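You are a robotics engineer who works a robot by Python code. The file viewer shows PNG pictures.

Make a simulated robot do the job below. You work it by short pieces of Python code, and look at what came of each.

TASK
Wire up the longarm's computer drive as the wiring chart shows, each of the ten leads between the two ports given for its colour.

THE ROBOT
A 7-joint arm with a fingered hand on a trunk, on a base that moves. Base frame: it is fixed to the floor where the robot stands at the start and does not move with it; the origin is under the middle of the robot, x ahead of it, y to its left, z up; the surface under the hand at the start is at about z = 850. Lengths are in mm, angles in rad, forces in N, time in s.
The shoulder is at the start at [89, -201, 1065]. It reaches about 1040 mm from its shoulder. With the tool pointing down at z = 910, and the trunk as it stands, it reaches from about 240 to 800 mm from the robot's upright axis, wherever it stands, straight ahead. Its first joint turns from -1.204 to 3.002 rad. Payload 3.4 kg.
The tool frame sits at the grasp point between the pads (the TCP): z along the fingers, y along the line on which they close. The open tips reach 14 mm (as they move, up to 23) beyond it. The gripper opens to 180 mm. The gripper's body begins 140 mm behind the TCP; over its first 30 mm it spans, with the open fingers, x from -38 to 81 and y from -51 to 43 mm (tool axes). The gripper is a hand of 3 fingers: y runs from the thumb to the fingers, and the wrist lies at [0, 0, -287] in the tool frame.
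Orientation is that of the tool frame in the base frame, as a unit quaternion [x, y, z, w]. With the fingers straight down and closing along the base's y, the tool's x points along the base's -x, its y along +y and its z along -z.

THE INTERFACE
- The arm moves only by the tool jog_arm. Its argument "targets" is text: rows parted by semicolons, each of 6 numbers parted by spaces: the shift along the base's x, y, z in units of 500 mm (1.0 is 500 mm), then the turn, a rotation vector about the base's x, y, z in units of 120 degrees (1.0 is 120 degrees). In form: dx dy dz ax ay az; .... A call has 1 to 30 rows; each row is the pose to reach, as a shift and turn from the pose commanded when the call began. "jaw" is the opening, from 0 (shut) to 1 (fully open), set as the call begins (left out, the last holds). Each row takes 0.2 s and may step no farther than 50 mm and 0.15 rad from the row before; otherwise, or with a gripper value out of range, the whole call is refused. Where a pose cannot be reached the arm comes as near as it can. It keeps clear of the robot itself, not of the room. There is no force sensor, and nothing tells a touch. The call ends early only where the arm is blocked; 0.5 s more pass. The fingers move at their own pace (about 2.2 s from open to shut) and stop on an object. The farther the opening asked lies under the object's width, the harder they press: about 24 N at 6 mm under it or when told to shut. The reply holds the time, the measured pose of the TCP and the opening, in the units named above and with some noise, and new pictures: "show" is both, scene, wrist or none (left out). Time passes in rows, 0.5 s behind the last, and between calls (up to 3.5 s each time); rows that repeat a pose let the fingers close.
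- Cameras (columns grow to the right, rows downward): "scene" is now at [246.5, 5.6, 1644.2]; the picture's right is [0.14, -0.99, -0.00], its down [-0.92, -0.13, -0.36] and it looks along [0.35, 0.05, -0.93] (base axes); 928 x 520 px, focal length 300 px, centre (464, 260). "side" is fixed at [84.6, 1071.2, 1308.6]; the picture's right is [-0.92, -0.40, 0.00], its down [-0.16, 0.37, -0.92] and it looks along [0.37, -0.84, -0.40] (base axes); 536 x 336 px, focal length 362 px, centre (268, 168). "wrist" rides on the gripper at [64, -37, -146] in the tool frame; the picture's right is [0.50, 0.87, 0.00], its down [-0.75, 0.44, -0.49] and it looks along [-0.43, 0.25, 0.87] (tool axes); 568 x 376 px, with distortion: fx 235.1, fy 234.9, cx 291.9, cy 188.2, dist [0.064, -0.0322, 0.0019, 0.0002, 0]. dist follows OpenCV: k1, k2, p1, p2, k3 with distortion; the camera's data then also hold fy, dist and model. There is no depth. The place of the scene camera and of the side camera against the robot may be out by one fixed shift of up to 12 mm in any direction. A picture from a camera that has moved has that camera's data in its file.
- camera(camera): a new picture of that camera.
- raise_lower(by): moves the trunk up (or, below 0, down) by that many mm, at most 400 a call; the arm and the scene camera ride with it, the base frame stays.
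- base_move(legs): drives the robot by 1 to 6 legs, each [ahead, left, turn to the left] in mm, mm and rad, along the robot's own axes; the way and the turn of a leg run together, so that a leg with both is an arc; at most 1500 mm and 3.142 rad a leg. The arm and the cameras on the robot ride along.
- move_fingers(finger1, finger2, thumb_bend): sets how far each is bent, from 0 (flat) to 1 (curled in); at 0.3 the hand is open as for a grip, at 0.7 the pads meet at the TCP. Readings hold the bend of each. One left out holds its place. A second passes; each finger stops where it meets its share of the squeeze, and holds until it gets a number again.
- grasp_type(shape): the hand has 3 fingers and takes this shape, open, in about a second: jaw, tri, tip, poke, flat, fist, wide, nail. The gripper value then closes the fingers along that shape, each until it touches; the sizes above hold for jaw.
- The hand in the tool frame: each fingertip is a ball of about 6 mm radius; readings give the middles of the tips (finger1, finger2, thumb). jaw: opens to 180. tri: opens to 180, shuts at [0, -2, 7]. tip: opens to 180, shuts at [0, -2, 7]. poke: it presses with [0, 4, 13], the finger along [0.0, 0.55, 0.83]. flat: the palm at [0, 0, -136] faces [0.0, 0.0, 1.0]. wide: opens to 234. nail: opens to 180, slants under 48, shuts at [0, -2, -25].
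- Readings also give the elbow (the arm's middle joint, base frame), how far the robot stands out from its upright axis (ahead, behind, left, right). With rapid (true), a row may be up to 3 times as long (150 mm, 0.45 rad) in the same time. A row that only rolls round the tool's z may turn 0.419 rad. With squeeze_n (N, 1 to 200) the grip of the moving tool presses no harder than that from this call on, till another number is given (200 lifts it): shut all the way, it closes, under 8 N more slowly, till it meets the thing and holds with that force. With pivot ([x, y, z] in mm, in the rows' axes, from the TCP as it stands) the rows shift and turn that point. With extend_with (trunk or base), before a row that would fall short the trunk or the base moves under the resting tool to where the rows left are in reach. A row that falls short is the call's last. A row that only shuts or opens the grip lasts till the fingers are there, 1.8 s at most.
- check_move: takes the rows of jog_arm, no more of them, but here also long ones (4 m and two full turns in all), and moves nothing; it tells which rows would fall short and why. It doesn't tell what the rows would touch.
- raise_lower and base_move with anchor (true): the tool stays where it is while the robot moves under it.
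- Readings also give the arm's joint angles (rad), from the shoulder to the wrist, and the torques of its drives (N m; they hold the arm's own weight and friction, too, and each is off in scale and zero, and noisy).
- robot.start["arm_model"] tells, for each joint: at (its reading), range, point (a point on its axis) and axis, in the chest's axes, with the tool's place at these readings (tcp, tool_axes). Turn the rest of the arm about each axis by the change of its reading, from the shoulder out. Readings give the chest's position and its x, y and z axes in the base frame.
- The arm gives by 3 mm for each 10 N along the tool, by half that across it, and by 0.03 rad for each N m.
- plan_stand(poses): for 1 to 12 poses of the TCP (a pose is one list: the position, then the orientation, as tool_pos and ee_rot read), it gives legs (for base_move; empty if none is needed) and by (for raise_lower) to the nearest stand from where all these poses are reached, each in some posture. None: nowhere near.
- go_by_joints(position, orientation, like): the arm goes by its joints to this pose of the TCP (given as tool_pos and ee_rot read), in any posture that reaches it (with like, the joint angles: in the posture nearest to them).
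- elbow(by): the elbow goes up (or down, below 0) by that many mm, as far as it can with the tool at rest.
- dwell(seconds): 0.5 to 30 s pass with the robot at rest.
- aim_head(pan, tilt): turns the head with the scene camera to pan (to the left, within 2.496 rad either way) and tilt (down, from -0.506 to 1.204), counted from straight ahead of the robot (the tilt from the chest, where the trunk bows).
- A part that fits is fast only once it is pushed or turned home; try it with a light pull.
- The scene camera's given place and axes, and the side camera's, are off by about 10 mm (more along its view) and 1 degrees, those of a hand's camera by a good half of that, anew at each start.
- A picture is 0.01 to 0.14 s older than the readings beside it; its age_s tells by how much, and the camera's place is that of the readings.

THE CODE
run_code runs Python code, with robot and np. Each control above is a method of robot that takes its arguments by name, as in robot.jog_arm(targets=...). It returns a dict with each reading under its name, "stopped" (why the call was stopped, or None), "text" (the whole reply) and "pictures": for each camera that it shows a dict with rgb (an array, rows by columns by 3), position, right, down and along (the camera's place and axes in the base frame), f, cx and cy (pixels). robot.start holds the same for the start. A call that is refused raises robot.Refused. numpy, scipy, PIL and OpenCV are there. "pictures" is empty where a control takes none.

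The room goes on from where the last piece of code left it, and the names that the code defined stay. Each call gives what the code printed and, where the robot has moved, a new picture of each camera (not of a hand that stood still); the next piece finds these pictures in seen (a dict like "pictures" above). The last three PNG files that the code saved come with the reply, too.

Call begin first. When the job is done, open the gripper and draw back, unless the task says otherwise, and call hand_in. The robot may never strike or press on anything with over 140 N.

Request:
begin()

```text
The code runs in /workdir/runs/start0.
time: 0.0
tool_pos: [522.2, 37.3, 1208.3]
ee_rot: [0.0, 1.0, 0.001, -0.002]
width: 179.9
shape: jaw
bend: [0.3, 0.3, 0.3]
fingertips: [[82.6, 47.7, 6.8], [-83.2, 48.2, 7.2], [0.0, -96.4, 6.7]]
joint angles: [2.546, 0.204, -1.372, 1.34, 2.264, -2.009, -0.199]
joint torques: [19.5, 4.43, 5.6, -4.49, -1.07, -0.12, -0.07]
elbow: [365.5, -248.6, 1332.8]
trunk travel left (down, up): [-175.0, 367.0]
robot x, y, heading: [2.1, -1.4, 0.002]
stands out: [615.0, 256.0, 237.0, 328.0]
chest position: [72.9, -2.5, 1069.2]
chest axes: [[0.9722, 0.0005, -0.2343], [0.0, 1.0, 0.0022], [0.2343, -0.0021, 0.9722]]
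head pan, tilt: [0.141, 1.201]
at 0 s; pictures: scene, wrist, side
```

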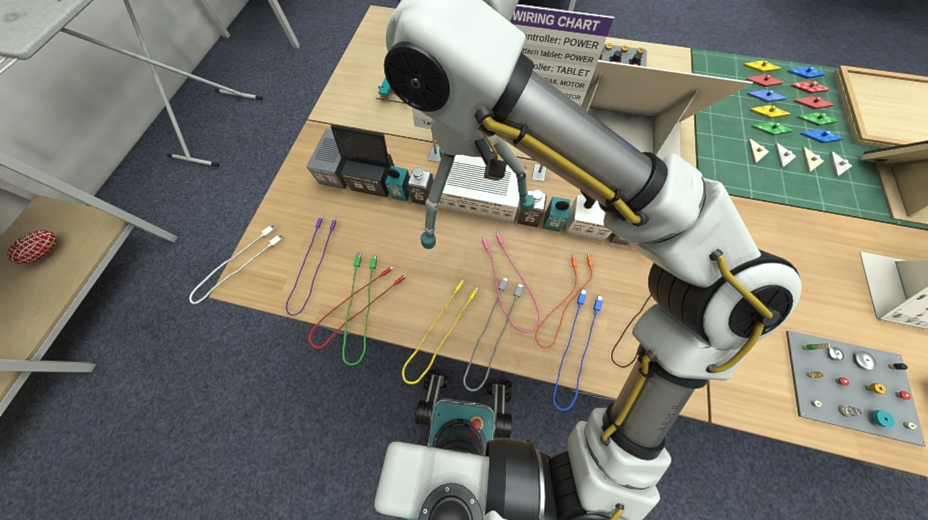

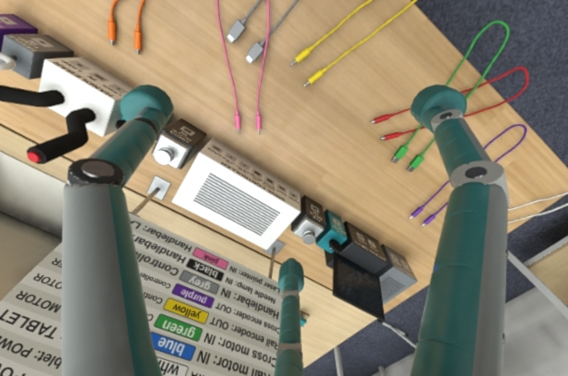

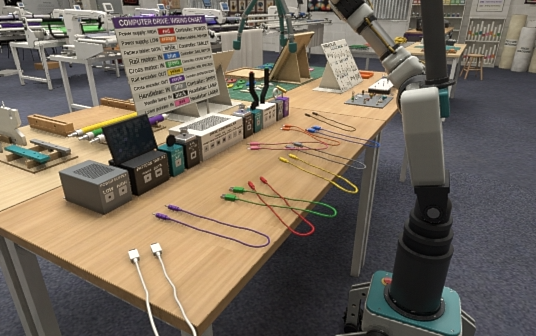

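```python
import time, os
s=robot.start
for k,v in s.items():
    if k!='pictures': print(k, v)
for c,p in s['pictures'].items():
    print(c, {k:(v.shape if k=='rgb' else v) for k,v in p.items()})
from PIL import Image
def save(p,name,box=None,scale=2):
    im=Image.fromarray(p['rgb'] if isinstance(p,dict) else p)
    if box: im=im.crop(box)
    im=im.resize((int(im.width*scale),int(im.height*scale)),Image.LANCZOS)
    im.save(name)
save(s['pictures']['side'],'a.png',(40,0,400,336),4)
save(s['pictures']['scene'],'b.png',(170,100,690,430),3)
print([m for m in dir(robot) if not m.startswith('_')])
print(os.listdir('.'))
```

```text
stopped None
text time: 0.0
tool_pos: [522.2, 37.3, 1208.3]
ee_rot: [0.0, 1.0, 0.001, -0.002]
width: 179.9
shape: jaw
bend: [0.3, 0.3, 0.3]
fingertips: [[82.6, 47.7, 6.8], [-83.2, 48.2, 7.2], [0.0, -96.4, 6.7]]
joint angles: [2.546, 0.204, -1.372, 1.34, 2.264, -2.009, -0.199]
joint torques: [19.5, 4.43, 5.6, -4.49, -1.07, -0.12, -0.07]
elbow: [365.5, -248.6, 1332.8]
trunk travel left (down, up): [-175.0, 367.0]
robot x, y, heading: [2.1, -1.4, 0.002]
stands out: [615.0, 256.0, 237.0, 328.0]
chest position: [72.9, -2.5, 1069.2]
chest axes: [[0.9722, 0.0005, -0.2343], [0.0, 1.0, 0.0022], [0.2343, -0.0021, 0.9722]]
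head pan, tilt: [0.141, 1.201]
time 0.0
tool_pos [522.2, 37.3, 1208.3]
ee_rot [0.0, 1.0, 0.001, -0.002]
width 179.9
shape jaw
bend [0.3, 0.3, 0.3]
fingertips [[82.6, 47.7, 6.8], [-83.2, 48.2, 7.2], [0.0, -96.4, 6.7]]
joint angles [2.546, 0.204, -1.372, 1.34, 2.264, -2.009, -0.199]
joint torques [19.5, 4.43, 5.6, -4.49, -1.07, -0.12, -0.07]
elbow [365.5, -248.6, 1332.8]
trunk travel left (down, up) [-175.0, 367.0]
robot x, y, heading [2.1, -1.4, 0.002]
stands out [615.0, 256.0, 237.0, 328.0]
chest position [72.9, -2.5, 1069.2]
chest axes [[0.9722, 0.0005, -0.2343], [0.0, 1.0, 0.0022], [0.2343, -0.0021, 0.9722]]
head pan, tilt [0.141, 1.201]
arm_model {'at': [2.54626, 0.20455, -1.372, 1.34076, 2.26439, -2.00905, -0.19862], 'range': [[-1.15192, 2.96706], [-0.40143, 2.56563], [-2.56563, 2.56563], [0.03491, 2.51327], [-2.86234, 2.86234], [-2.00713, 2.00713], [-3.00197, 3.00197]], 'point': [[15.3, -123.7, 0.1], [15.3, -198.6, 0.3], [78.2, -221.9, 94.2], [223.5, -245.4, 322.1], [249.2, -157.7, 396.8], [330.1, 44.0, 521.4], [343.2, 43.8, 468.0]], 'axis': [[-0.0005, -1.0, 0.0021], [0.8304, -0.0016, -0.5572], [0.5455, -0.2017, 0.8135], [-0.8365, -0.1919, 0.5133], [0.0732, 0.8892, 0.4517], [0.9524, -0.1968, 0.233], [0.237, -0.0033, -0.9715]], 'slides': [False, False, False, False, False, False, False], 'tcp': [398.2, 43.1, 242.4], 'tool_axes': [[-0.9715, -0.0006, -0.237], [0.0002, 1.0, -0.0034], [0.237, -0.0033, -0.9715]]}
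scene {'position': array([ 246.5,    5.6, 1644.2]), 'right': array([ 0.1402, -0.9901, -0.0028]), 'down': array([-0.9244, -0.1299, -0.3587]), 'along': array([ 0.3548,  0.0528, -0.9334]), 'f': 300.3, 'cx': 464.0, 'cy': 260.0, 'age_s': 0.042, 'rgb': (520, 928, 3)}
wrist {'position': array([4.5900e+02, 1.0000e+00, 1.3545e+03]), 'right': array([-0.5013,  0.8652,  0.0018]), 'down': array([0.754 , 0.4359, 0.4914]), 'along': array([ 0.4245,  0.2477, -0.8709]), 'f': 235.1, 'cx': 291.9, 'cy': 188.2, 'fy': 234.9, 'dist': array([ 0.064 , -0.0322,  0.0019,  0.0002,  0.    ]), 'model': 'radial', 'age_s': 0.02, 'rgb': (376, 568, 3)}
side {'position': array([  84.6, 1071.2, 1308.6]), 'right': array([-0.9162, -0.4007,  0.    ]), 'down': array([-0.1614,  0.3692, -0.9152]), 'along': array([ 0.3667, -0.8386, -0.4029]), 'f': 362.4, 'cx': 268.0, 'cy': 168.0, 'age_s': 0.025, 'rgb': (336, 536, 3)}
['Refused', 'start']
['now.json', '.link', '.new', 'a.png', '.mark', '.shown', 'printed.txt', 'pics', 'b.png']
at 0 s; pictures: a.png, b.png
```

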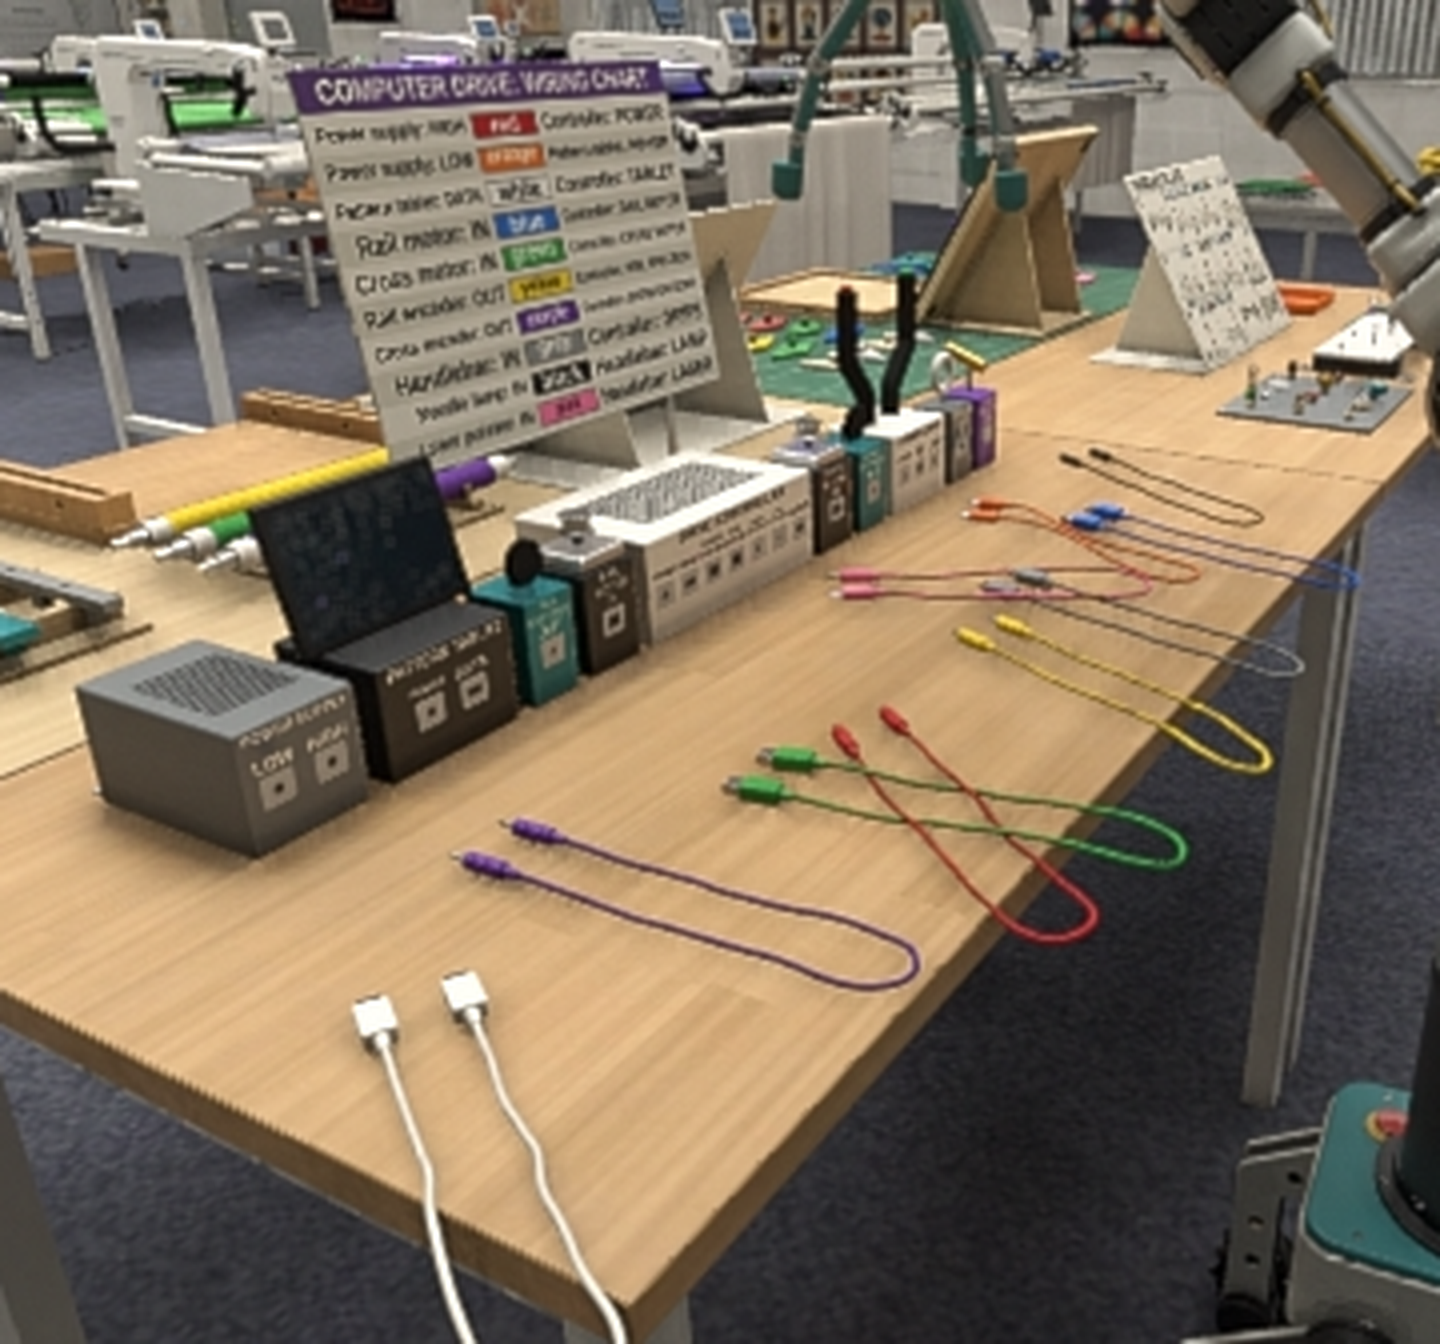

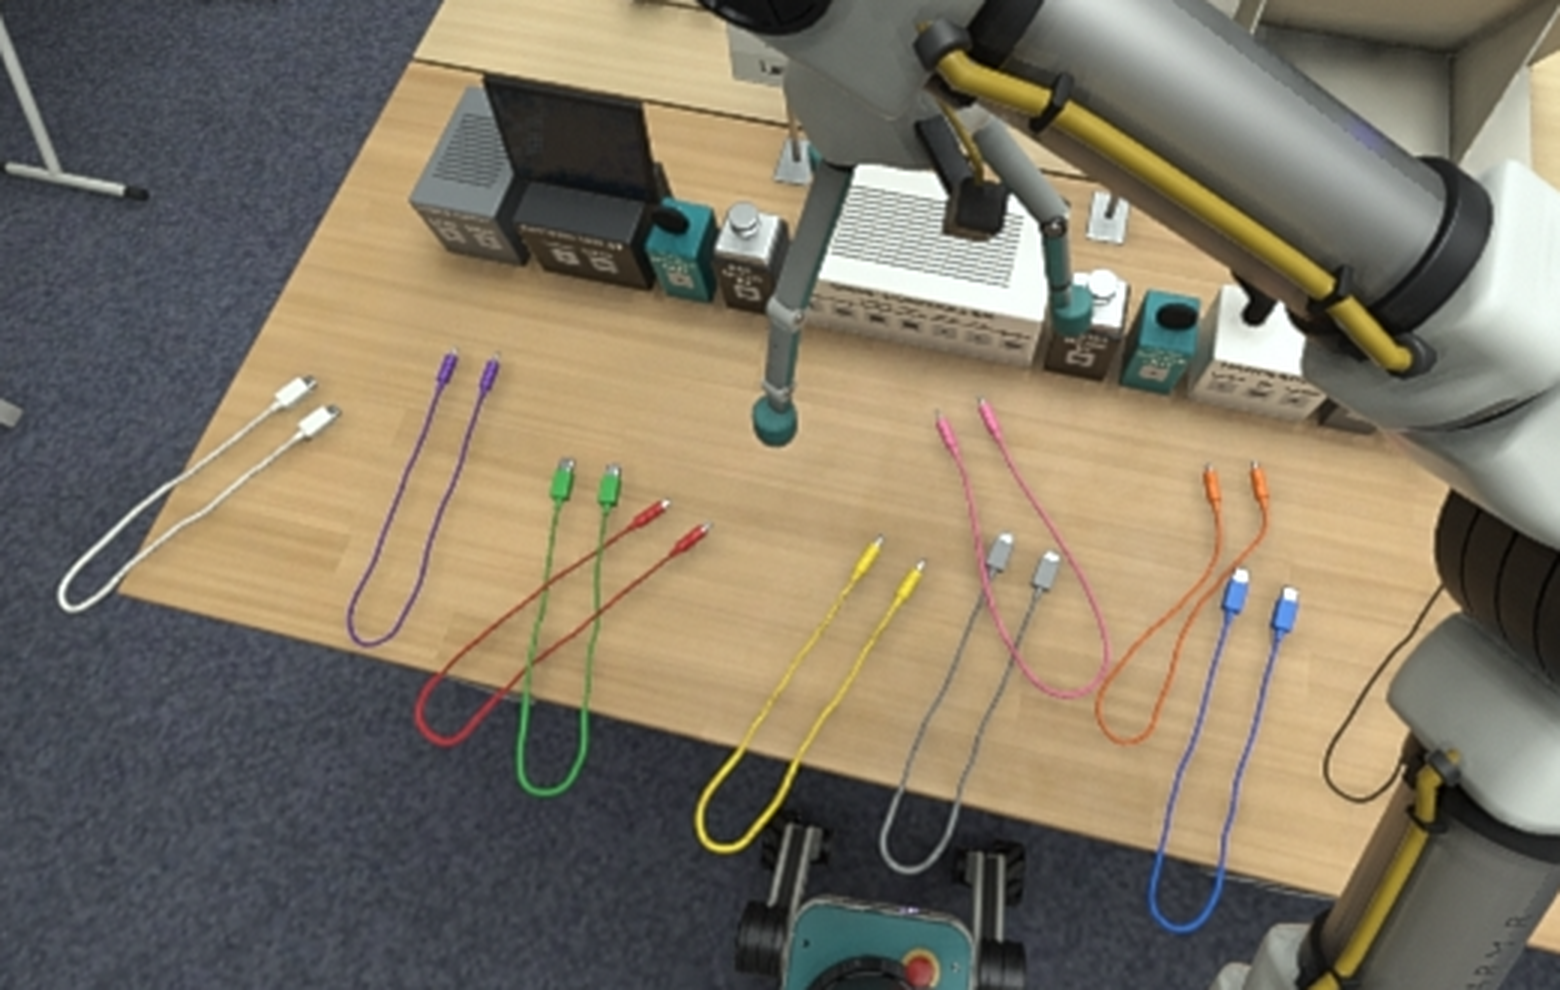

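```python
import cv2, json, pickle
from scipy.spatial.transform import Rotation as Rot
np.set_printoptions(precision=2, suppress=True, linewidth=150)
def KD(p):
    K=np.array([[p['f'],0,p['cx']],[0,p.get('fy',p['f']),p['cy']],[0,0,1.]])
    D=np.array(p.get('dist',np.zeros(5)),float)
    return K,D
def Rc(p): return np.stack([p['right'],p['down'],p['along']],1)
def ray(p,u,v):
    K,D=KD(p)
    x=cv2.undistortPoints(np.array([[[u,v]]],float),K,D)[0,0]
    d=Rc(p)@np.array([x[0],x[1],1]); return np.array(p['position'],float),d/np.linalg.norm(d)
def onplane(p,u,v,val,ax=2):
    o,d=ray(p,u,v); return o+d*(val-o[ax])/d[ax]
def proj(p,X):
    K,D=KD(p); X=np.atleast_2d(X).astype(float)
    Y=(X-p['position'])@Rc(p)
    return cv2.projectPoints(Y,np.zeros(3),np.zeros(3),K,D)[0][:,0]
def tri(rays):
    A=np.zeros((3,3));b=np.zeros(3)
    for o,d in rays:
        M=np.eye(3)-np.outer(d,d);A+=M;b+=M@o
    X=np.linalg.solve(A,b)
    return X,[np.linalg.norm(np.cross(X-o,d)) for o,d in rays]
sc=s['pictures']['scene']
for n,(u,v) in dict(tcorner=(122,592),tedge=(1340,895),tback=(415,60),ps=(445,255),ps2=(527,265),ctrlR=(1030,365),hb=(1300,420),white=(295,392),purple=(447,370),green=(562,483),red=(650,515),yellow=(866,560),pink=(946,435),grey=(1000,555),orange=(1212,485),blue=(1236,595),foot1=(795,165),foot2=(1108,220)).items():
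    print(n,onplane(sc,170+u/3,100+v/3,850))
print(os.listdir('pics'))
save(s['pictures']['wrist'],'a.png',None,2.5)
```

```text
tcorner [345.49 715.36 850.  ]
tedge [ 246.68 -362.88  850.  ]
tback [987.07 656.35 850.  ]
ps [734.51 538.72 850.  ]
ps2 [734.41 450.17 850.  ]
ctrlR [689.92 -77.81 850.  ]
hb [ 666.28 -341.39  850.  ]
white [559.87 635.09 850.  ]
purple [604.12 494.44 850.  ]
green [503.34 349.32 850.  ]
red [483.75 259.58 850.  ]
yellow [468.85  54.02 850.  ]
pink [602.92  -3.98 850.  ]
grey [490.63 -66.68 850.  ]
orange [ 586.62 -257.82  850.  ]
blue [ 482.98 -280.25  850.  ]
foot1 [899.86 196.19 850.  ]
foot2 [ 874.49 -145.56  850.  ]
['001_scene.png', '000_scene.png', '000_wrist.json', '000_scene.json', '001_wrist.json', '001_side.png', '001_side.json', '001_wrist.png', '000_wrist.png', '000_side.json', '001_scene.json', '000_side.png']
at 0 s; pictures: a.png
```

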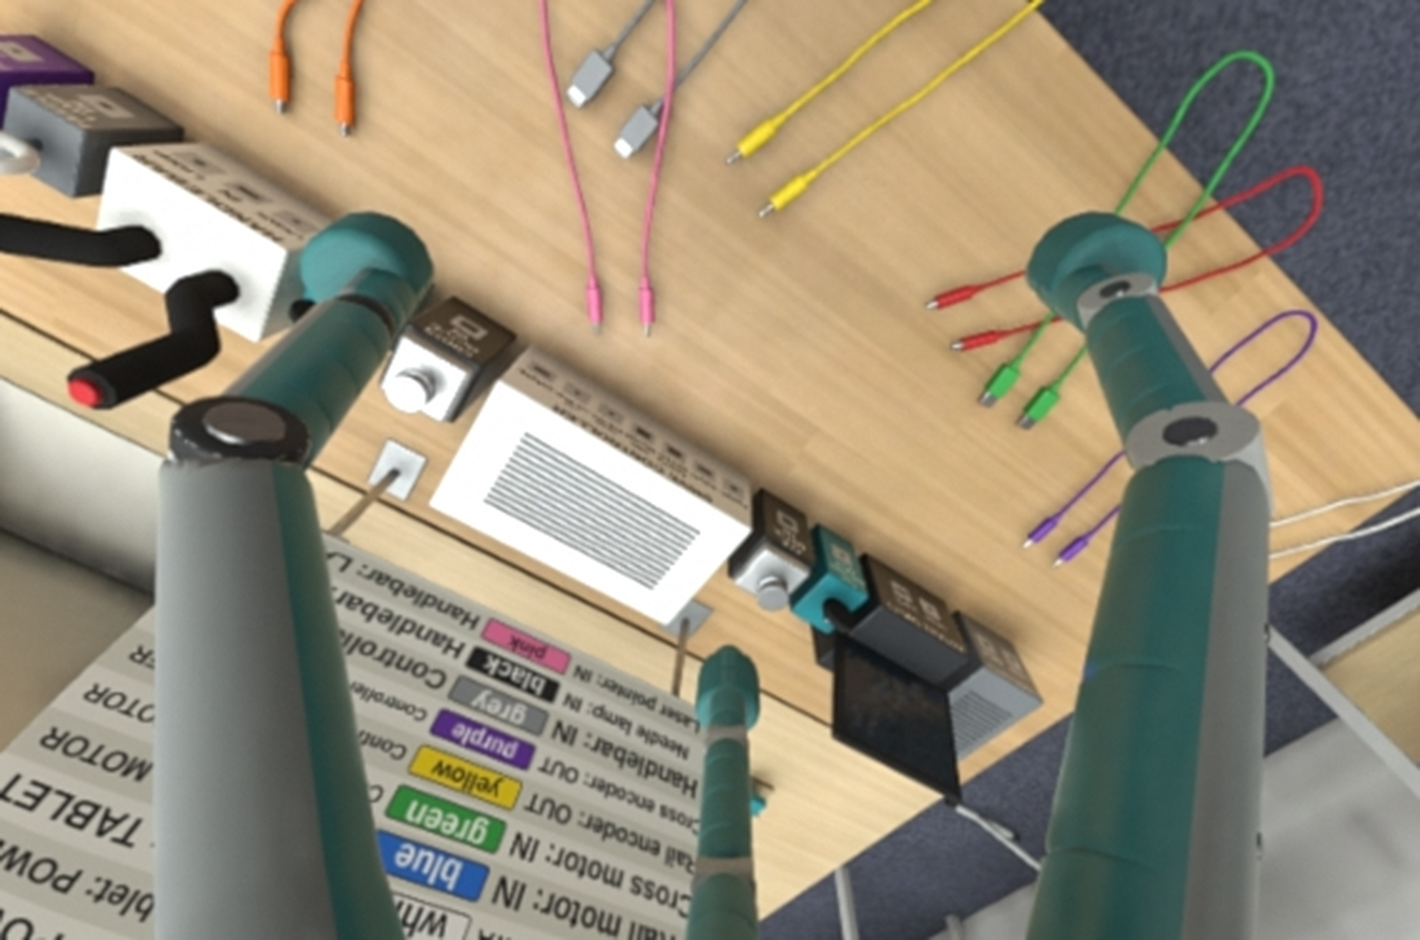

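```python
last={'r':s}
def upd(r):
    last['r']=r
    if r.get('stopped'): print('STOPPED:',r['stopped'])
    return r
def pose(r=None):
    r=r or last['r']
    return np.array(r['tool_pos'],float),Rot.from_quat(r['ee_rot'])
def Rtool(yaw=0,pitch=0,roll=0):
    # yaw about base z (deg), pitch>0 fingers point forward, roll about forward axis
    return Rot.from_euler('z',yaw,degrees=True)*Rot.from_euler('x',roll,degrees=True)*Rot.from_euler('y',-pitch,degrees=True)*Rot.from_quat([0,1,0,0])
def rowtxt(rows): return '; '.join(' '.join('%.6f'%x for x in list(np.array(d)/500)+list(np.array(a)/(2*np.pi/3))) for d,a in rows)
def mkrows(d,rv,step=40,astep=0.12,hold=0):
    n=int(max(1,np.ceil(np.linalg.norm(d)/step),np.ceil(np.linalg.norm(rv)/astep)))
    rows=[(d*(i+1)/n,rv*(i+1)/n) for i in range(n)]
    return rows+[rows[-1]]*hold
def rel(d,rv=(0,0,0),step=40,astep=0.12,hold=0,**kw):
    d=np.array(d,float);rv=np.array(rv,float)
    n=int(max(1,np.ceil(np.linalg.norm(d)/step),np.ceil(np.linalg.norm(rv)/astep)))
    k=int(np.ceil(n/(30-hold)))
    for i in range(k):
        rows=mkrows(d/k,rv/k,step*1.0001,astep*1.0001,hold if i==k-1 else 0)[:30]
        r=upd(robot.jog_arm(targets=rowtxt(rows),**kw))
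        if r.get('stopped'): break
    return r
def goto(P=None,R=None,**kw):
    p,r0=pose()
    d=np.zeros(3) if P is None else np.array(P,float)-p
    rv=np.zeros(3) if R is None else (R*r0.inv()).as_rotvec()
    return rel(d,rv,**kw)
def check(P,R):
    p,r0=pose()
    return robot.check_move(targets=rowtxt([(np.array(P)-p,(R*r0.inv()).as_rotvec())]))['text']
def st(r=None):
    r=r or last['r']
    print('t',r['time'],'pos',r['tool_pos'],'q',r['ee_rot'],'w',r['width'],'J',r['joint angles'],'base',r['robot x, y, heading'],'elbow',r['elbow'])
print(Rtool(0,30).as_matrix())
print(check([500,37,1080],Rtool(-4.5,30)))
print(check([560,37,960],Rtool(-4.5,45)))
print(check([640,37,880],Rtool(-4.5,30)))
print(check([480,37,860],Rtool(-4.5,30)))
print(check([480,37,860],Rtool(-4.5,0)))
```

```text
[[-0.87  0.    0.5 ]
 [ 0.    1.    0.  ]
 [-0.5   0.   -0.87]]
every row is in reach
fingertips at the last pose, as now bent (base frame): [[435.0, 92.0, 1033.0], [578.0, 81.0, 1117.0], [495.0, -57.0, 1075.0]]
every row is in reach
fingertips at the last pose, as now bent (base frame): [[510.0, 91.0, 897.0], [626.0, 82.0, 1015.0], [556.0, -57.0, 956.0]]
every row is in reach
fingertips at the last pose, as now bent (base frame): [[575.0, 92.0, 833.0], [718.0, 81.0, 917.0], [635.0, -57.0, 875.0]]
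every row is in reach
fingertips at the last pose, as now bent (base frame): [[415.0, 92.0, 813.0], [558.0, 81.0, 897.0], [475.0, -57.0, 855.0]]
every row is in reach
fingertips at the last pose, as now bent (base frame): [[400.0, 93.0, 854.0], [566.0, 80.0, 854.0], [472.0, -57.0, 854.0]]
at 0 s; pictures: scene, wrist, side
```

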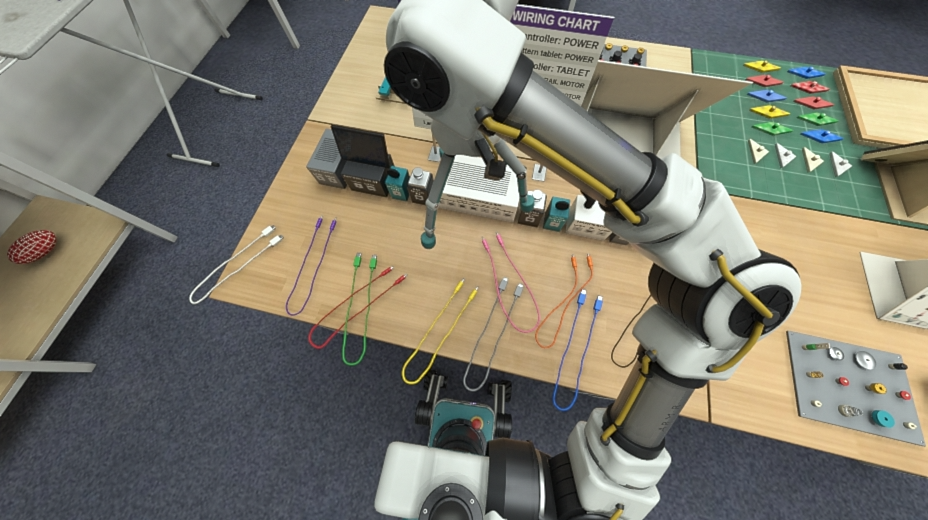

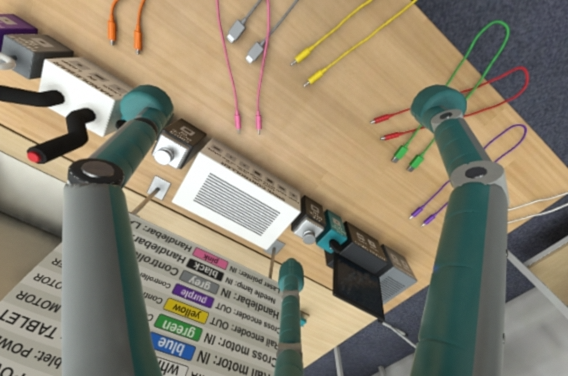

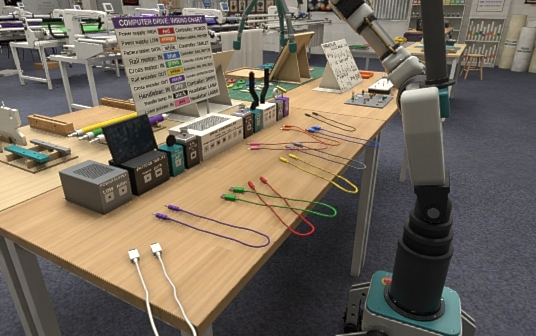

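```python
r=goto([560,20,1130],Rtool(-30,40),show='both'); st()
def rect(p,origin,ex,ey,w,h,res):
    # orthographic resample of plane; origin top-left; ex right, ey down
    origin=np.array(origin,float);ex=np.array(ex,float);ey=np.array(ey,float)
    W=int(w*res);H=int(h*res)
    xx,yy=np.meshgrid((np.arange(W)+.5)/res,(np.arange(H)+.5)/res)
    X=origin+xx[...,None]*ex+yy[...,None]*ey
    uv=fproj(p,X.reshape(-1,3)).reshape(H,W,2).astype(np.float32)
    return cv2.remap(p['rgb'],uv[...,0],uv[...,1],cv2.INTER_CUBIC)
def fproj(p,X):
    K,D=KD(p); X=np.atleast_2d(X)
    Y=(X-p['position'])@Rc(p)
    z=np.maximum(Y[:,2],1e-3)
    x=Y[:,0]/z;y=Y[:,1]/z;r2=x*x+y*y
    bad=(r2>2.6)|(Y[:,2]<=1)
    k=1+D[0]*r2+D[1]*r2**2+D[4]*r2**3
    xd=x*k+2*D[2]*x*y+D[3]*(r2+2*x*x); yd=y*k+D[2]*(r2+2*y*y)+2*D[3]*x*y
    uv=np.stack([K[0,0]*xd+K[0,2],K[1,1]*yd+K[1,2]],1)
    if 'dist' in p: uv[bad]=-1000
    return uv
w=r['pictures']['wrist']
save(w['rgb'][::-1,::-1],'a.png',None,2.5)
```

```text
t 3.1 pos [559.3, 21.0, 1131.6] q [0.243, 0.908, -0.088, 0.33] w 179.9 J [2.726, 0.197, -1.698, 1.944, 1.857, -1.731, 0.553] base [2.1, -1.4, 0.002] elbow [323.1, -248.2, 1371.5]
at 3 s; pictures: scene, wrist, side, a.png
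```

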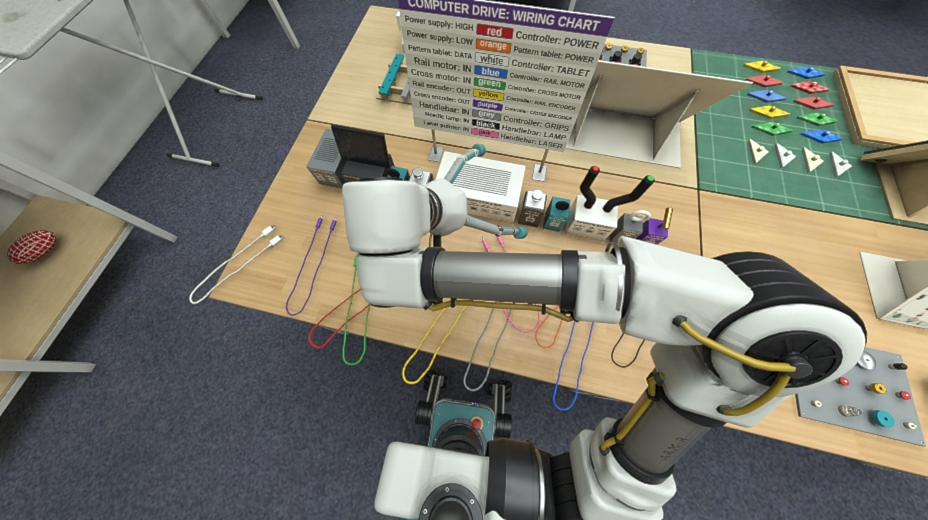

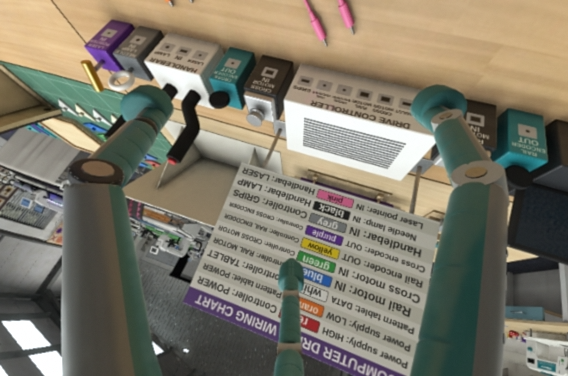

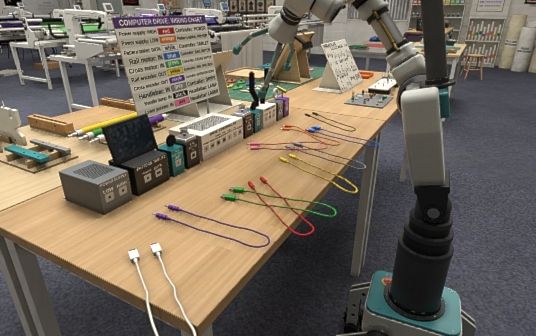

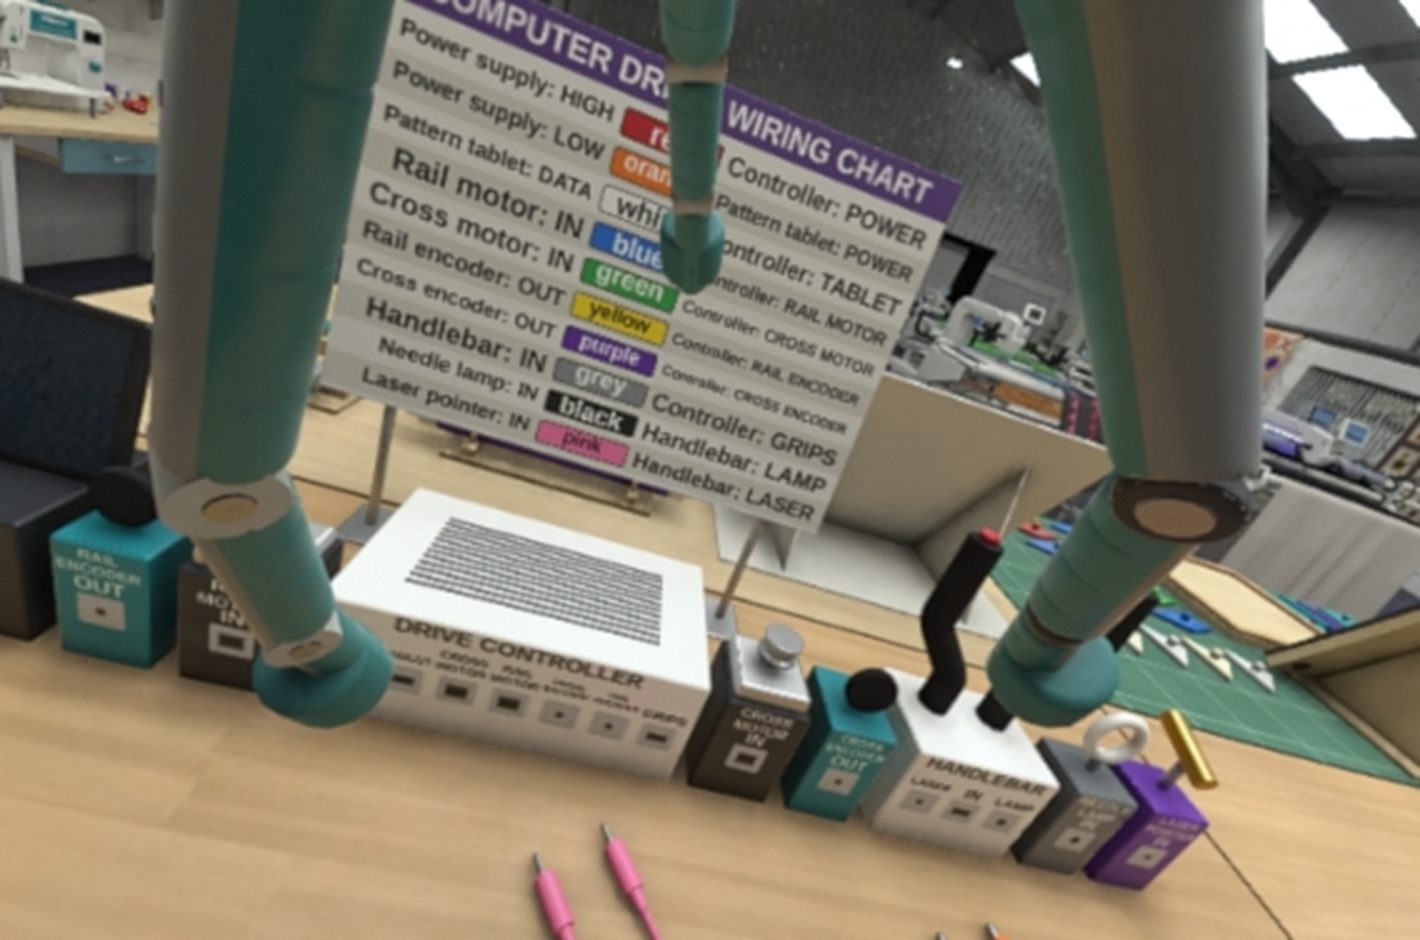

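```python
save(seen['scene'],'a.png',(390,0,630,160),5)
r=upd(robot.grasp_type(shape='nail')); print(r['text'])
for j in [0.4,0.25,0.15,0.1,0.05,0.0]:
    r=upd(robot.jog_arm(targets='0 0 0 0 0 0',jaw=j,show='wrist'))
    print(j,r['width'],r['bend'],r['fingertips'])
    if j==0.15: save(r['pictures']['wrist']['rgb'][::-1,::-1],'b.png',None,2)
    if j==0: save(r['pictures']['wrist']['rgb'][::-1,::-1],'c.png',None,2)
```

```text
time: 4.0
tool_pos: [560.1, 20.9, 1130.4]
ee_rot: [0.243, 0.908, -0.088, 0.33]
width: 179.9
shape: nail
bend: [0.3, 0.3, 0.3]
fingertips: [[82.6, 47.7, 6.8], [-83.2, 48.2, 7.2], [0.0, -96.4, 6.7]]
joint angles: [2.724, 0.197, -1.698, 1.946, 1.857, -1.731, 0.553]
joint torques: [15.38, 6.0, 5.34, -7.29, -1.48, -0.38, -0.03]
elbow: [323.1, -248.2, 1371.5]
trunk travel left (down, up): [-175.0, 367.0]
robot x, y, heading: [2.1, -1.4, 0.002]
stands out: [652.0, 256.0, 237.0, 313.0]
chest position: [72.5, -2.2, 1069.0]
chest axes: [[0.9722, 0.0005, -0.2342], [0.0, 1.0, 0.0019], [0.2342, -0.0019, 0.9722]]
head pan, tilt: [0.141, 1.201]
0.4 71.5 [0.54, 0.54, 0.54] [[36.4, 20.7, 7.3], [-36.8, 21.1, 6.9], [0.6, -41.4, 6.5]]
0.25 44.8 [0.64, 0.64, 0.48] [[24.9, 13.7, -25.8], [-24.5, 14.2, -25.0], [-0.7, -28.7, -24.8]]
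0.15 27.3 [0.7, 0.7, 0.48] [[16.9, 10.2, -24.4], [-16.9, 9.8, -24.9], [-0.5, -20.5, -25.8]]
0.1 17.9 [0.71, 0.71, 0.48] [[12.8, 7.1, -25.2], [-12.5, 8.1, -24.7], [-0.3, -14.9, -23.7]]
0.05 7.7 [0.74, 0.74, 0.48] [[6.8, 4.3, -25.5], [-6.7, 4.3, -25.8], [-0.1, -9.7, -26.1]]
0.0 0.0 [0.75, 0.75, 0.5] [[4.0, 2.6, -25.8], [-4.4, 2.2, -25.6], [-0.9, -4.2, -25.6]]
at 12 s; pictures: scene, wrist, side, a.png, b.png, c.png
```

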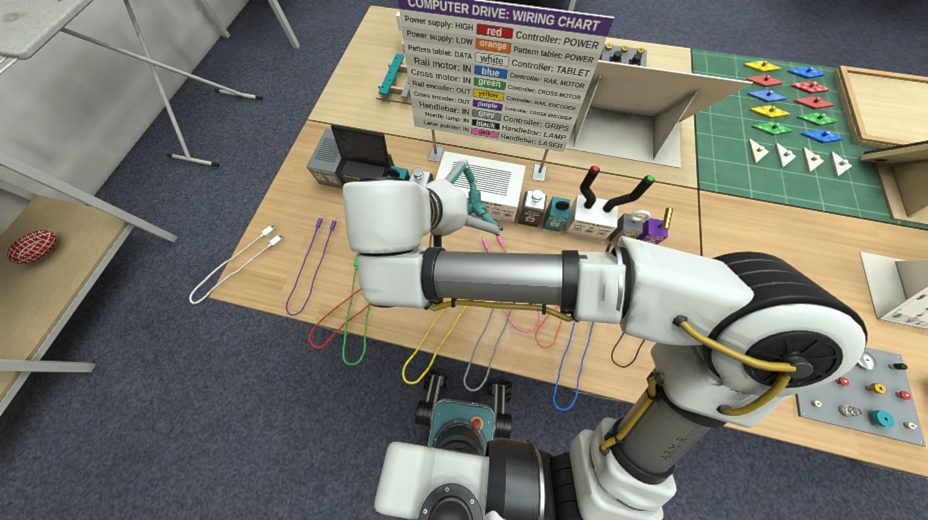

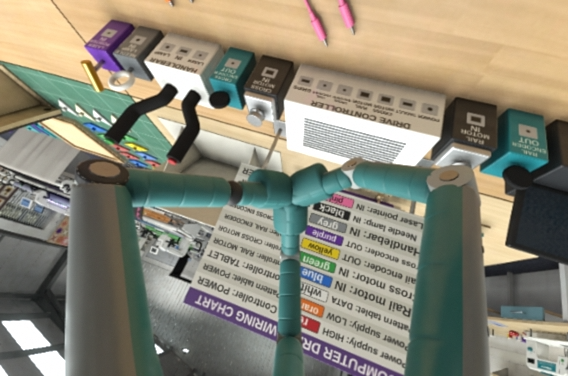

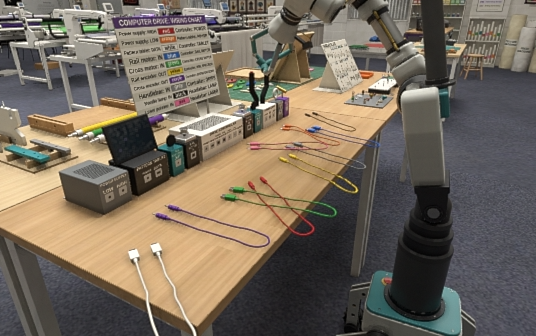

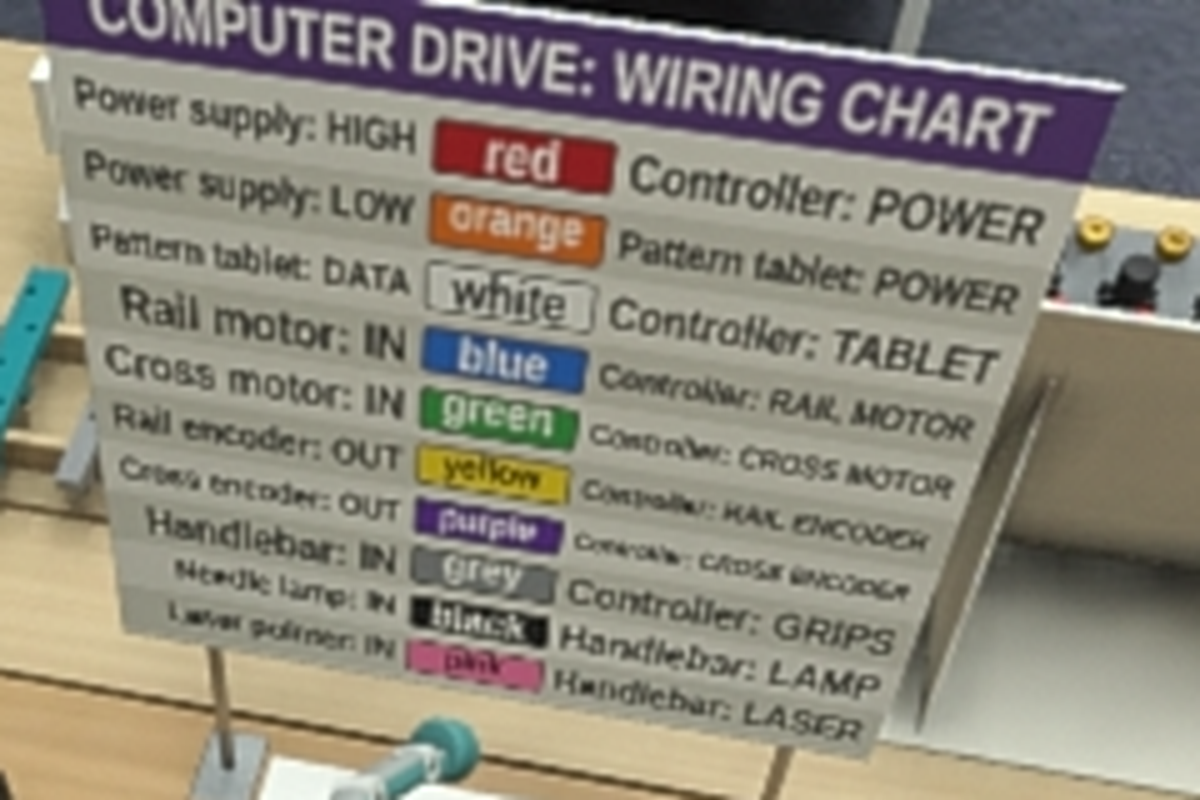

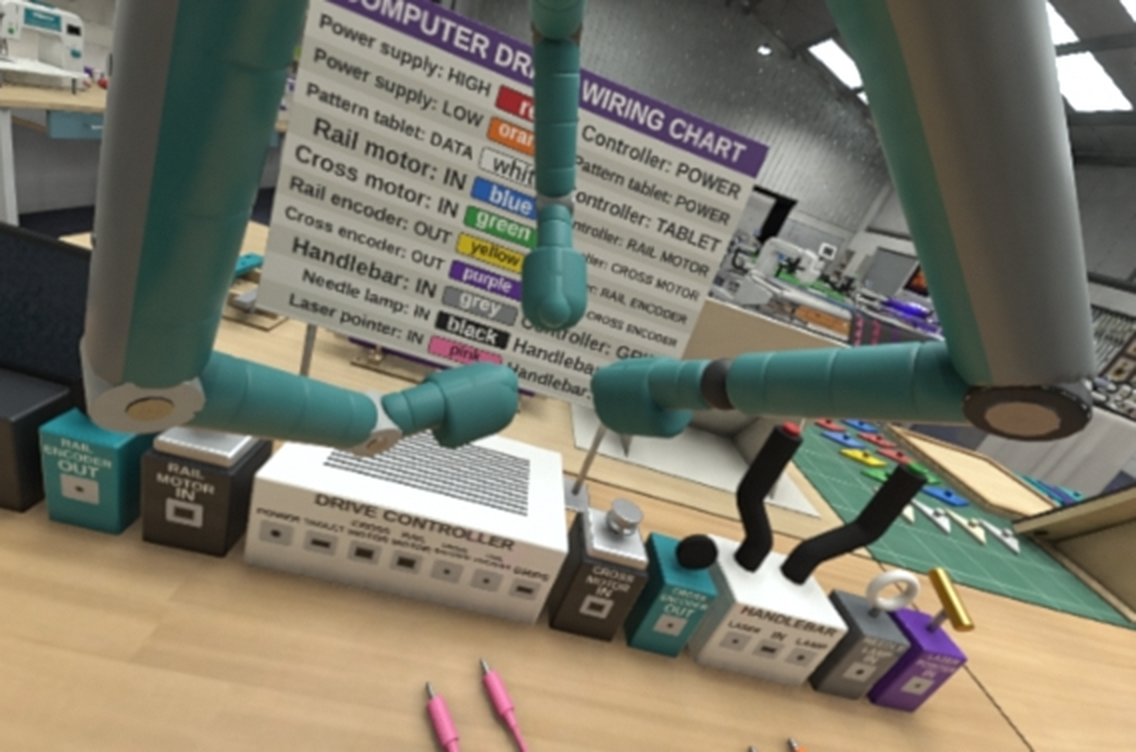

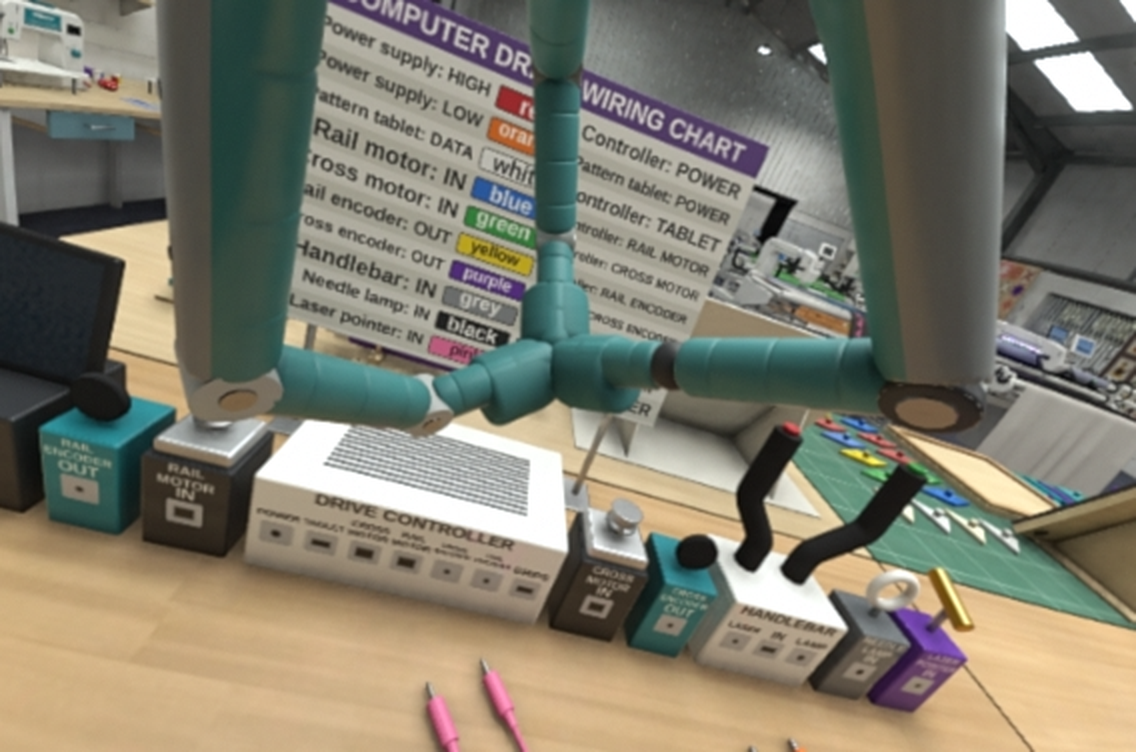

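```python
ims=[]
for shp in ['jaw','tip']:
    r=upd(robot.grasp_type(shape=shp))
    for j in [0.25,0.15,0.1,0.06,0.03,0.0]:
        r=upd(robot.jog_arm(targets='0 0 0 0 0 0',jaw=j,show='wrist'))
        print(shp,j,r['width'],r['bend'],r['fingertips'])
        if j in(0.1,0): ims.append(r['pictures']['wrist']['rgb'][::-1,::-1])
save(np.vstack([np.hstack(ims[:2]),np.hstack(ims[2:])]),'a.png',None,1.4)
save(robot.camera(camera='side')['pictures']['side'],'b.png',(200,0,360,130),7)
```

```text
jaw 0.25 43.3 [0.6, 0.6, 0.6] [[25.5, 14.2, 6.7], [-25.1, 14.5, 7.5], [0.1, -27.4, 7.4]]
jaw 0.15 27.6 [0.64, 0.64, 0.64] [[17.7, 10.9, 7.2], [-16.7, 9.6, 6.6], [-0.7, -19.9, 7.4]]
jaw 0.1 16.7 [0.66, 0.66, 0.67] [[13.4, 6.4, 6.6], [-12.5, 6.9, 7.7], [0.4, -14.2, 6.4]]
jaw 0.06 7.6 [0.7, 0.7, 0.68] [[6.9, 4.0, 6.2], [-5.3, 4.5, 5.8], [-0.6, -9.1, 6.8]]
jaw 0.03 4.3 [0.69, 0.69, 0.69] [[6.8, 3.6, 6.9], [-6.7, 3.5, 7.6], [-0.6, -9.1, 6.8]]
jaw 0.0 0.0 [0.7, 0.7, 0.72] [[4.0, 4.6, 7.3], [-4.0, 3.7, 7.9], [-0.6, -2.0, 6.2]]
tip 0.25 44.2 [0.6, 0.6, 0.6] [[23.4, 14.2, 6.7], [-25.2, 14.2, 7.5], [-0.2, -28.3, 7.0]]
tip 0.15 27.1 [0.64, 0.64, 0.64] [[17.0, 8.9, 6.5], [-15.3, 9.9, 7.6], [0.1, -19.3, 6.9]]
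tip 0.1 18.8 [0.66, 0.66, 0.65] [[13.1, 7.1, 7.1], [-13.3, 7.4, 6.9], [0.0, -15.7, 6.2]]
tip 0.06 10.3 [0.68, 0.68, 0.68] [[10.4, 5.8, 7.2], [-10.2, 6.2, 7.1], [0.6, -11.6, 6.7]]
tip 0.03 4.8 [0.69, 0.69, 0.69] [[7.0, 4.2, 7.6], [-7.0, 4.0, 7.3], [-0.1, -9.3, 7.1]]
tip 0.0 0.1 [0.71, 0.71, 0.72] [[3.2, 3.8, 7.5], [-3.8, 3.2, 6.8], [-0.2, -2.9, 4.4]]
at 29 s; pictures: scene, wrist, side, a.png, b.png
```

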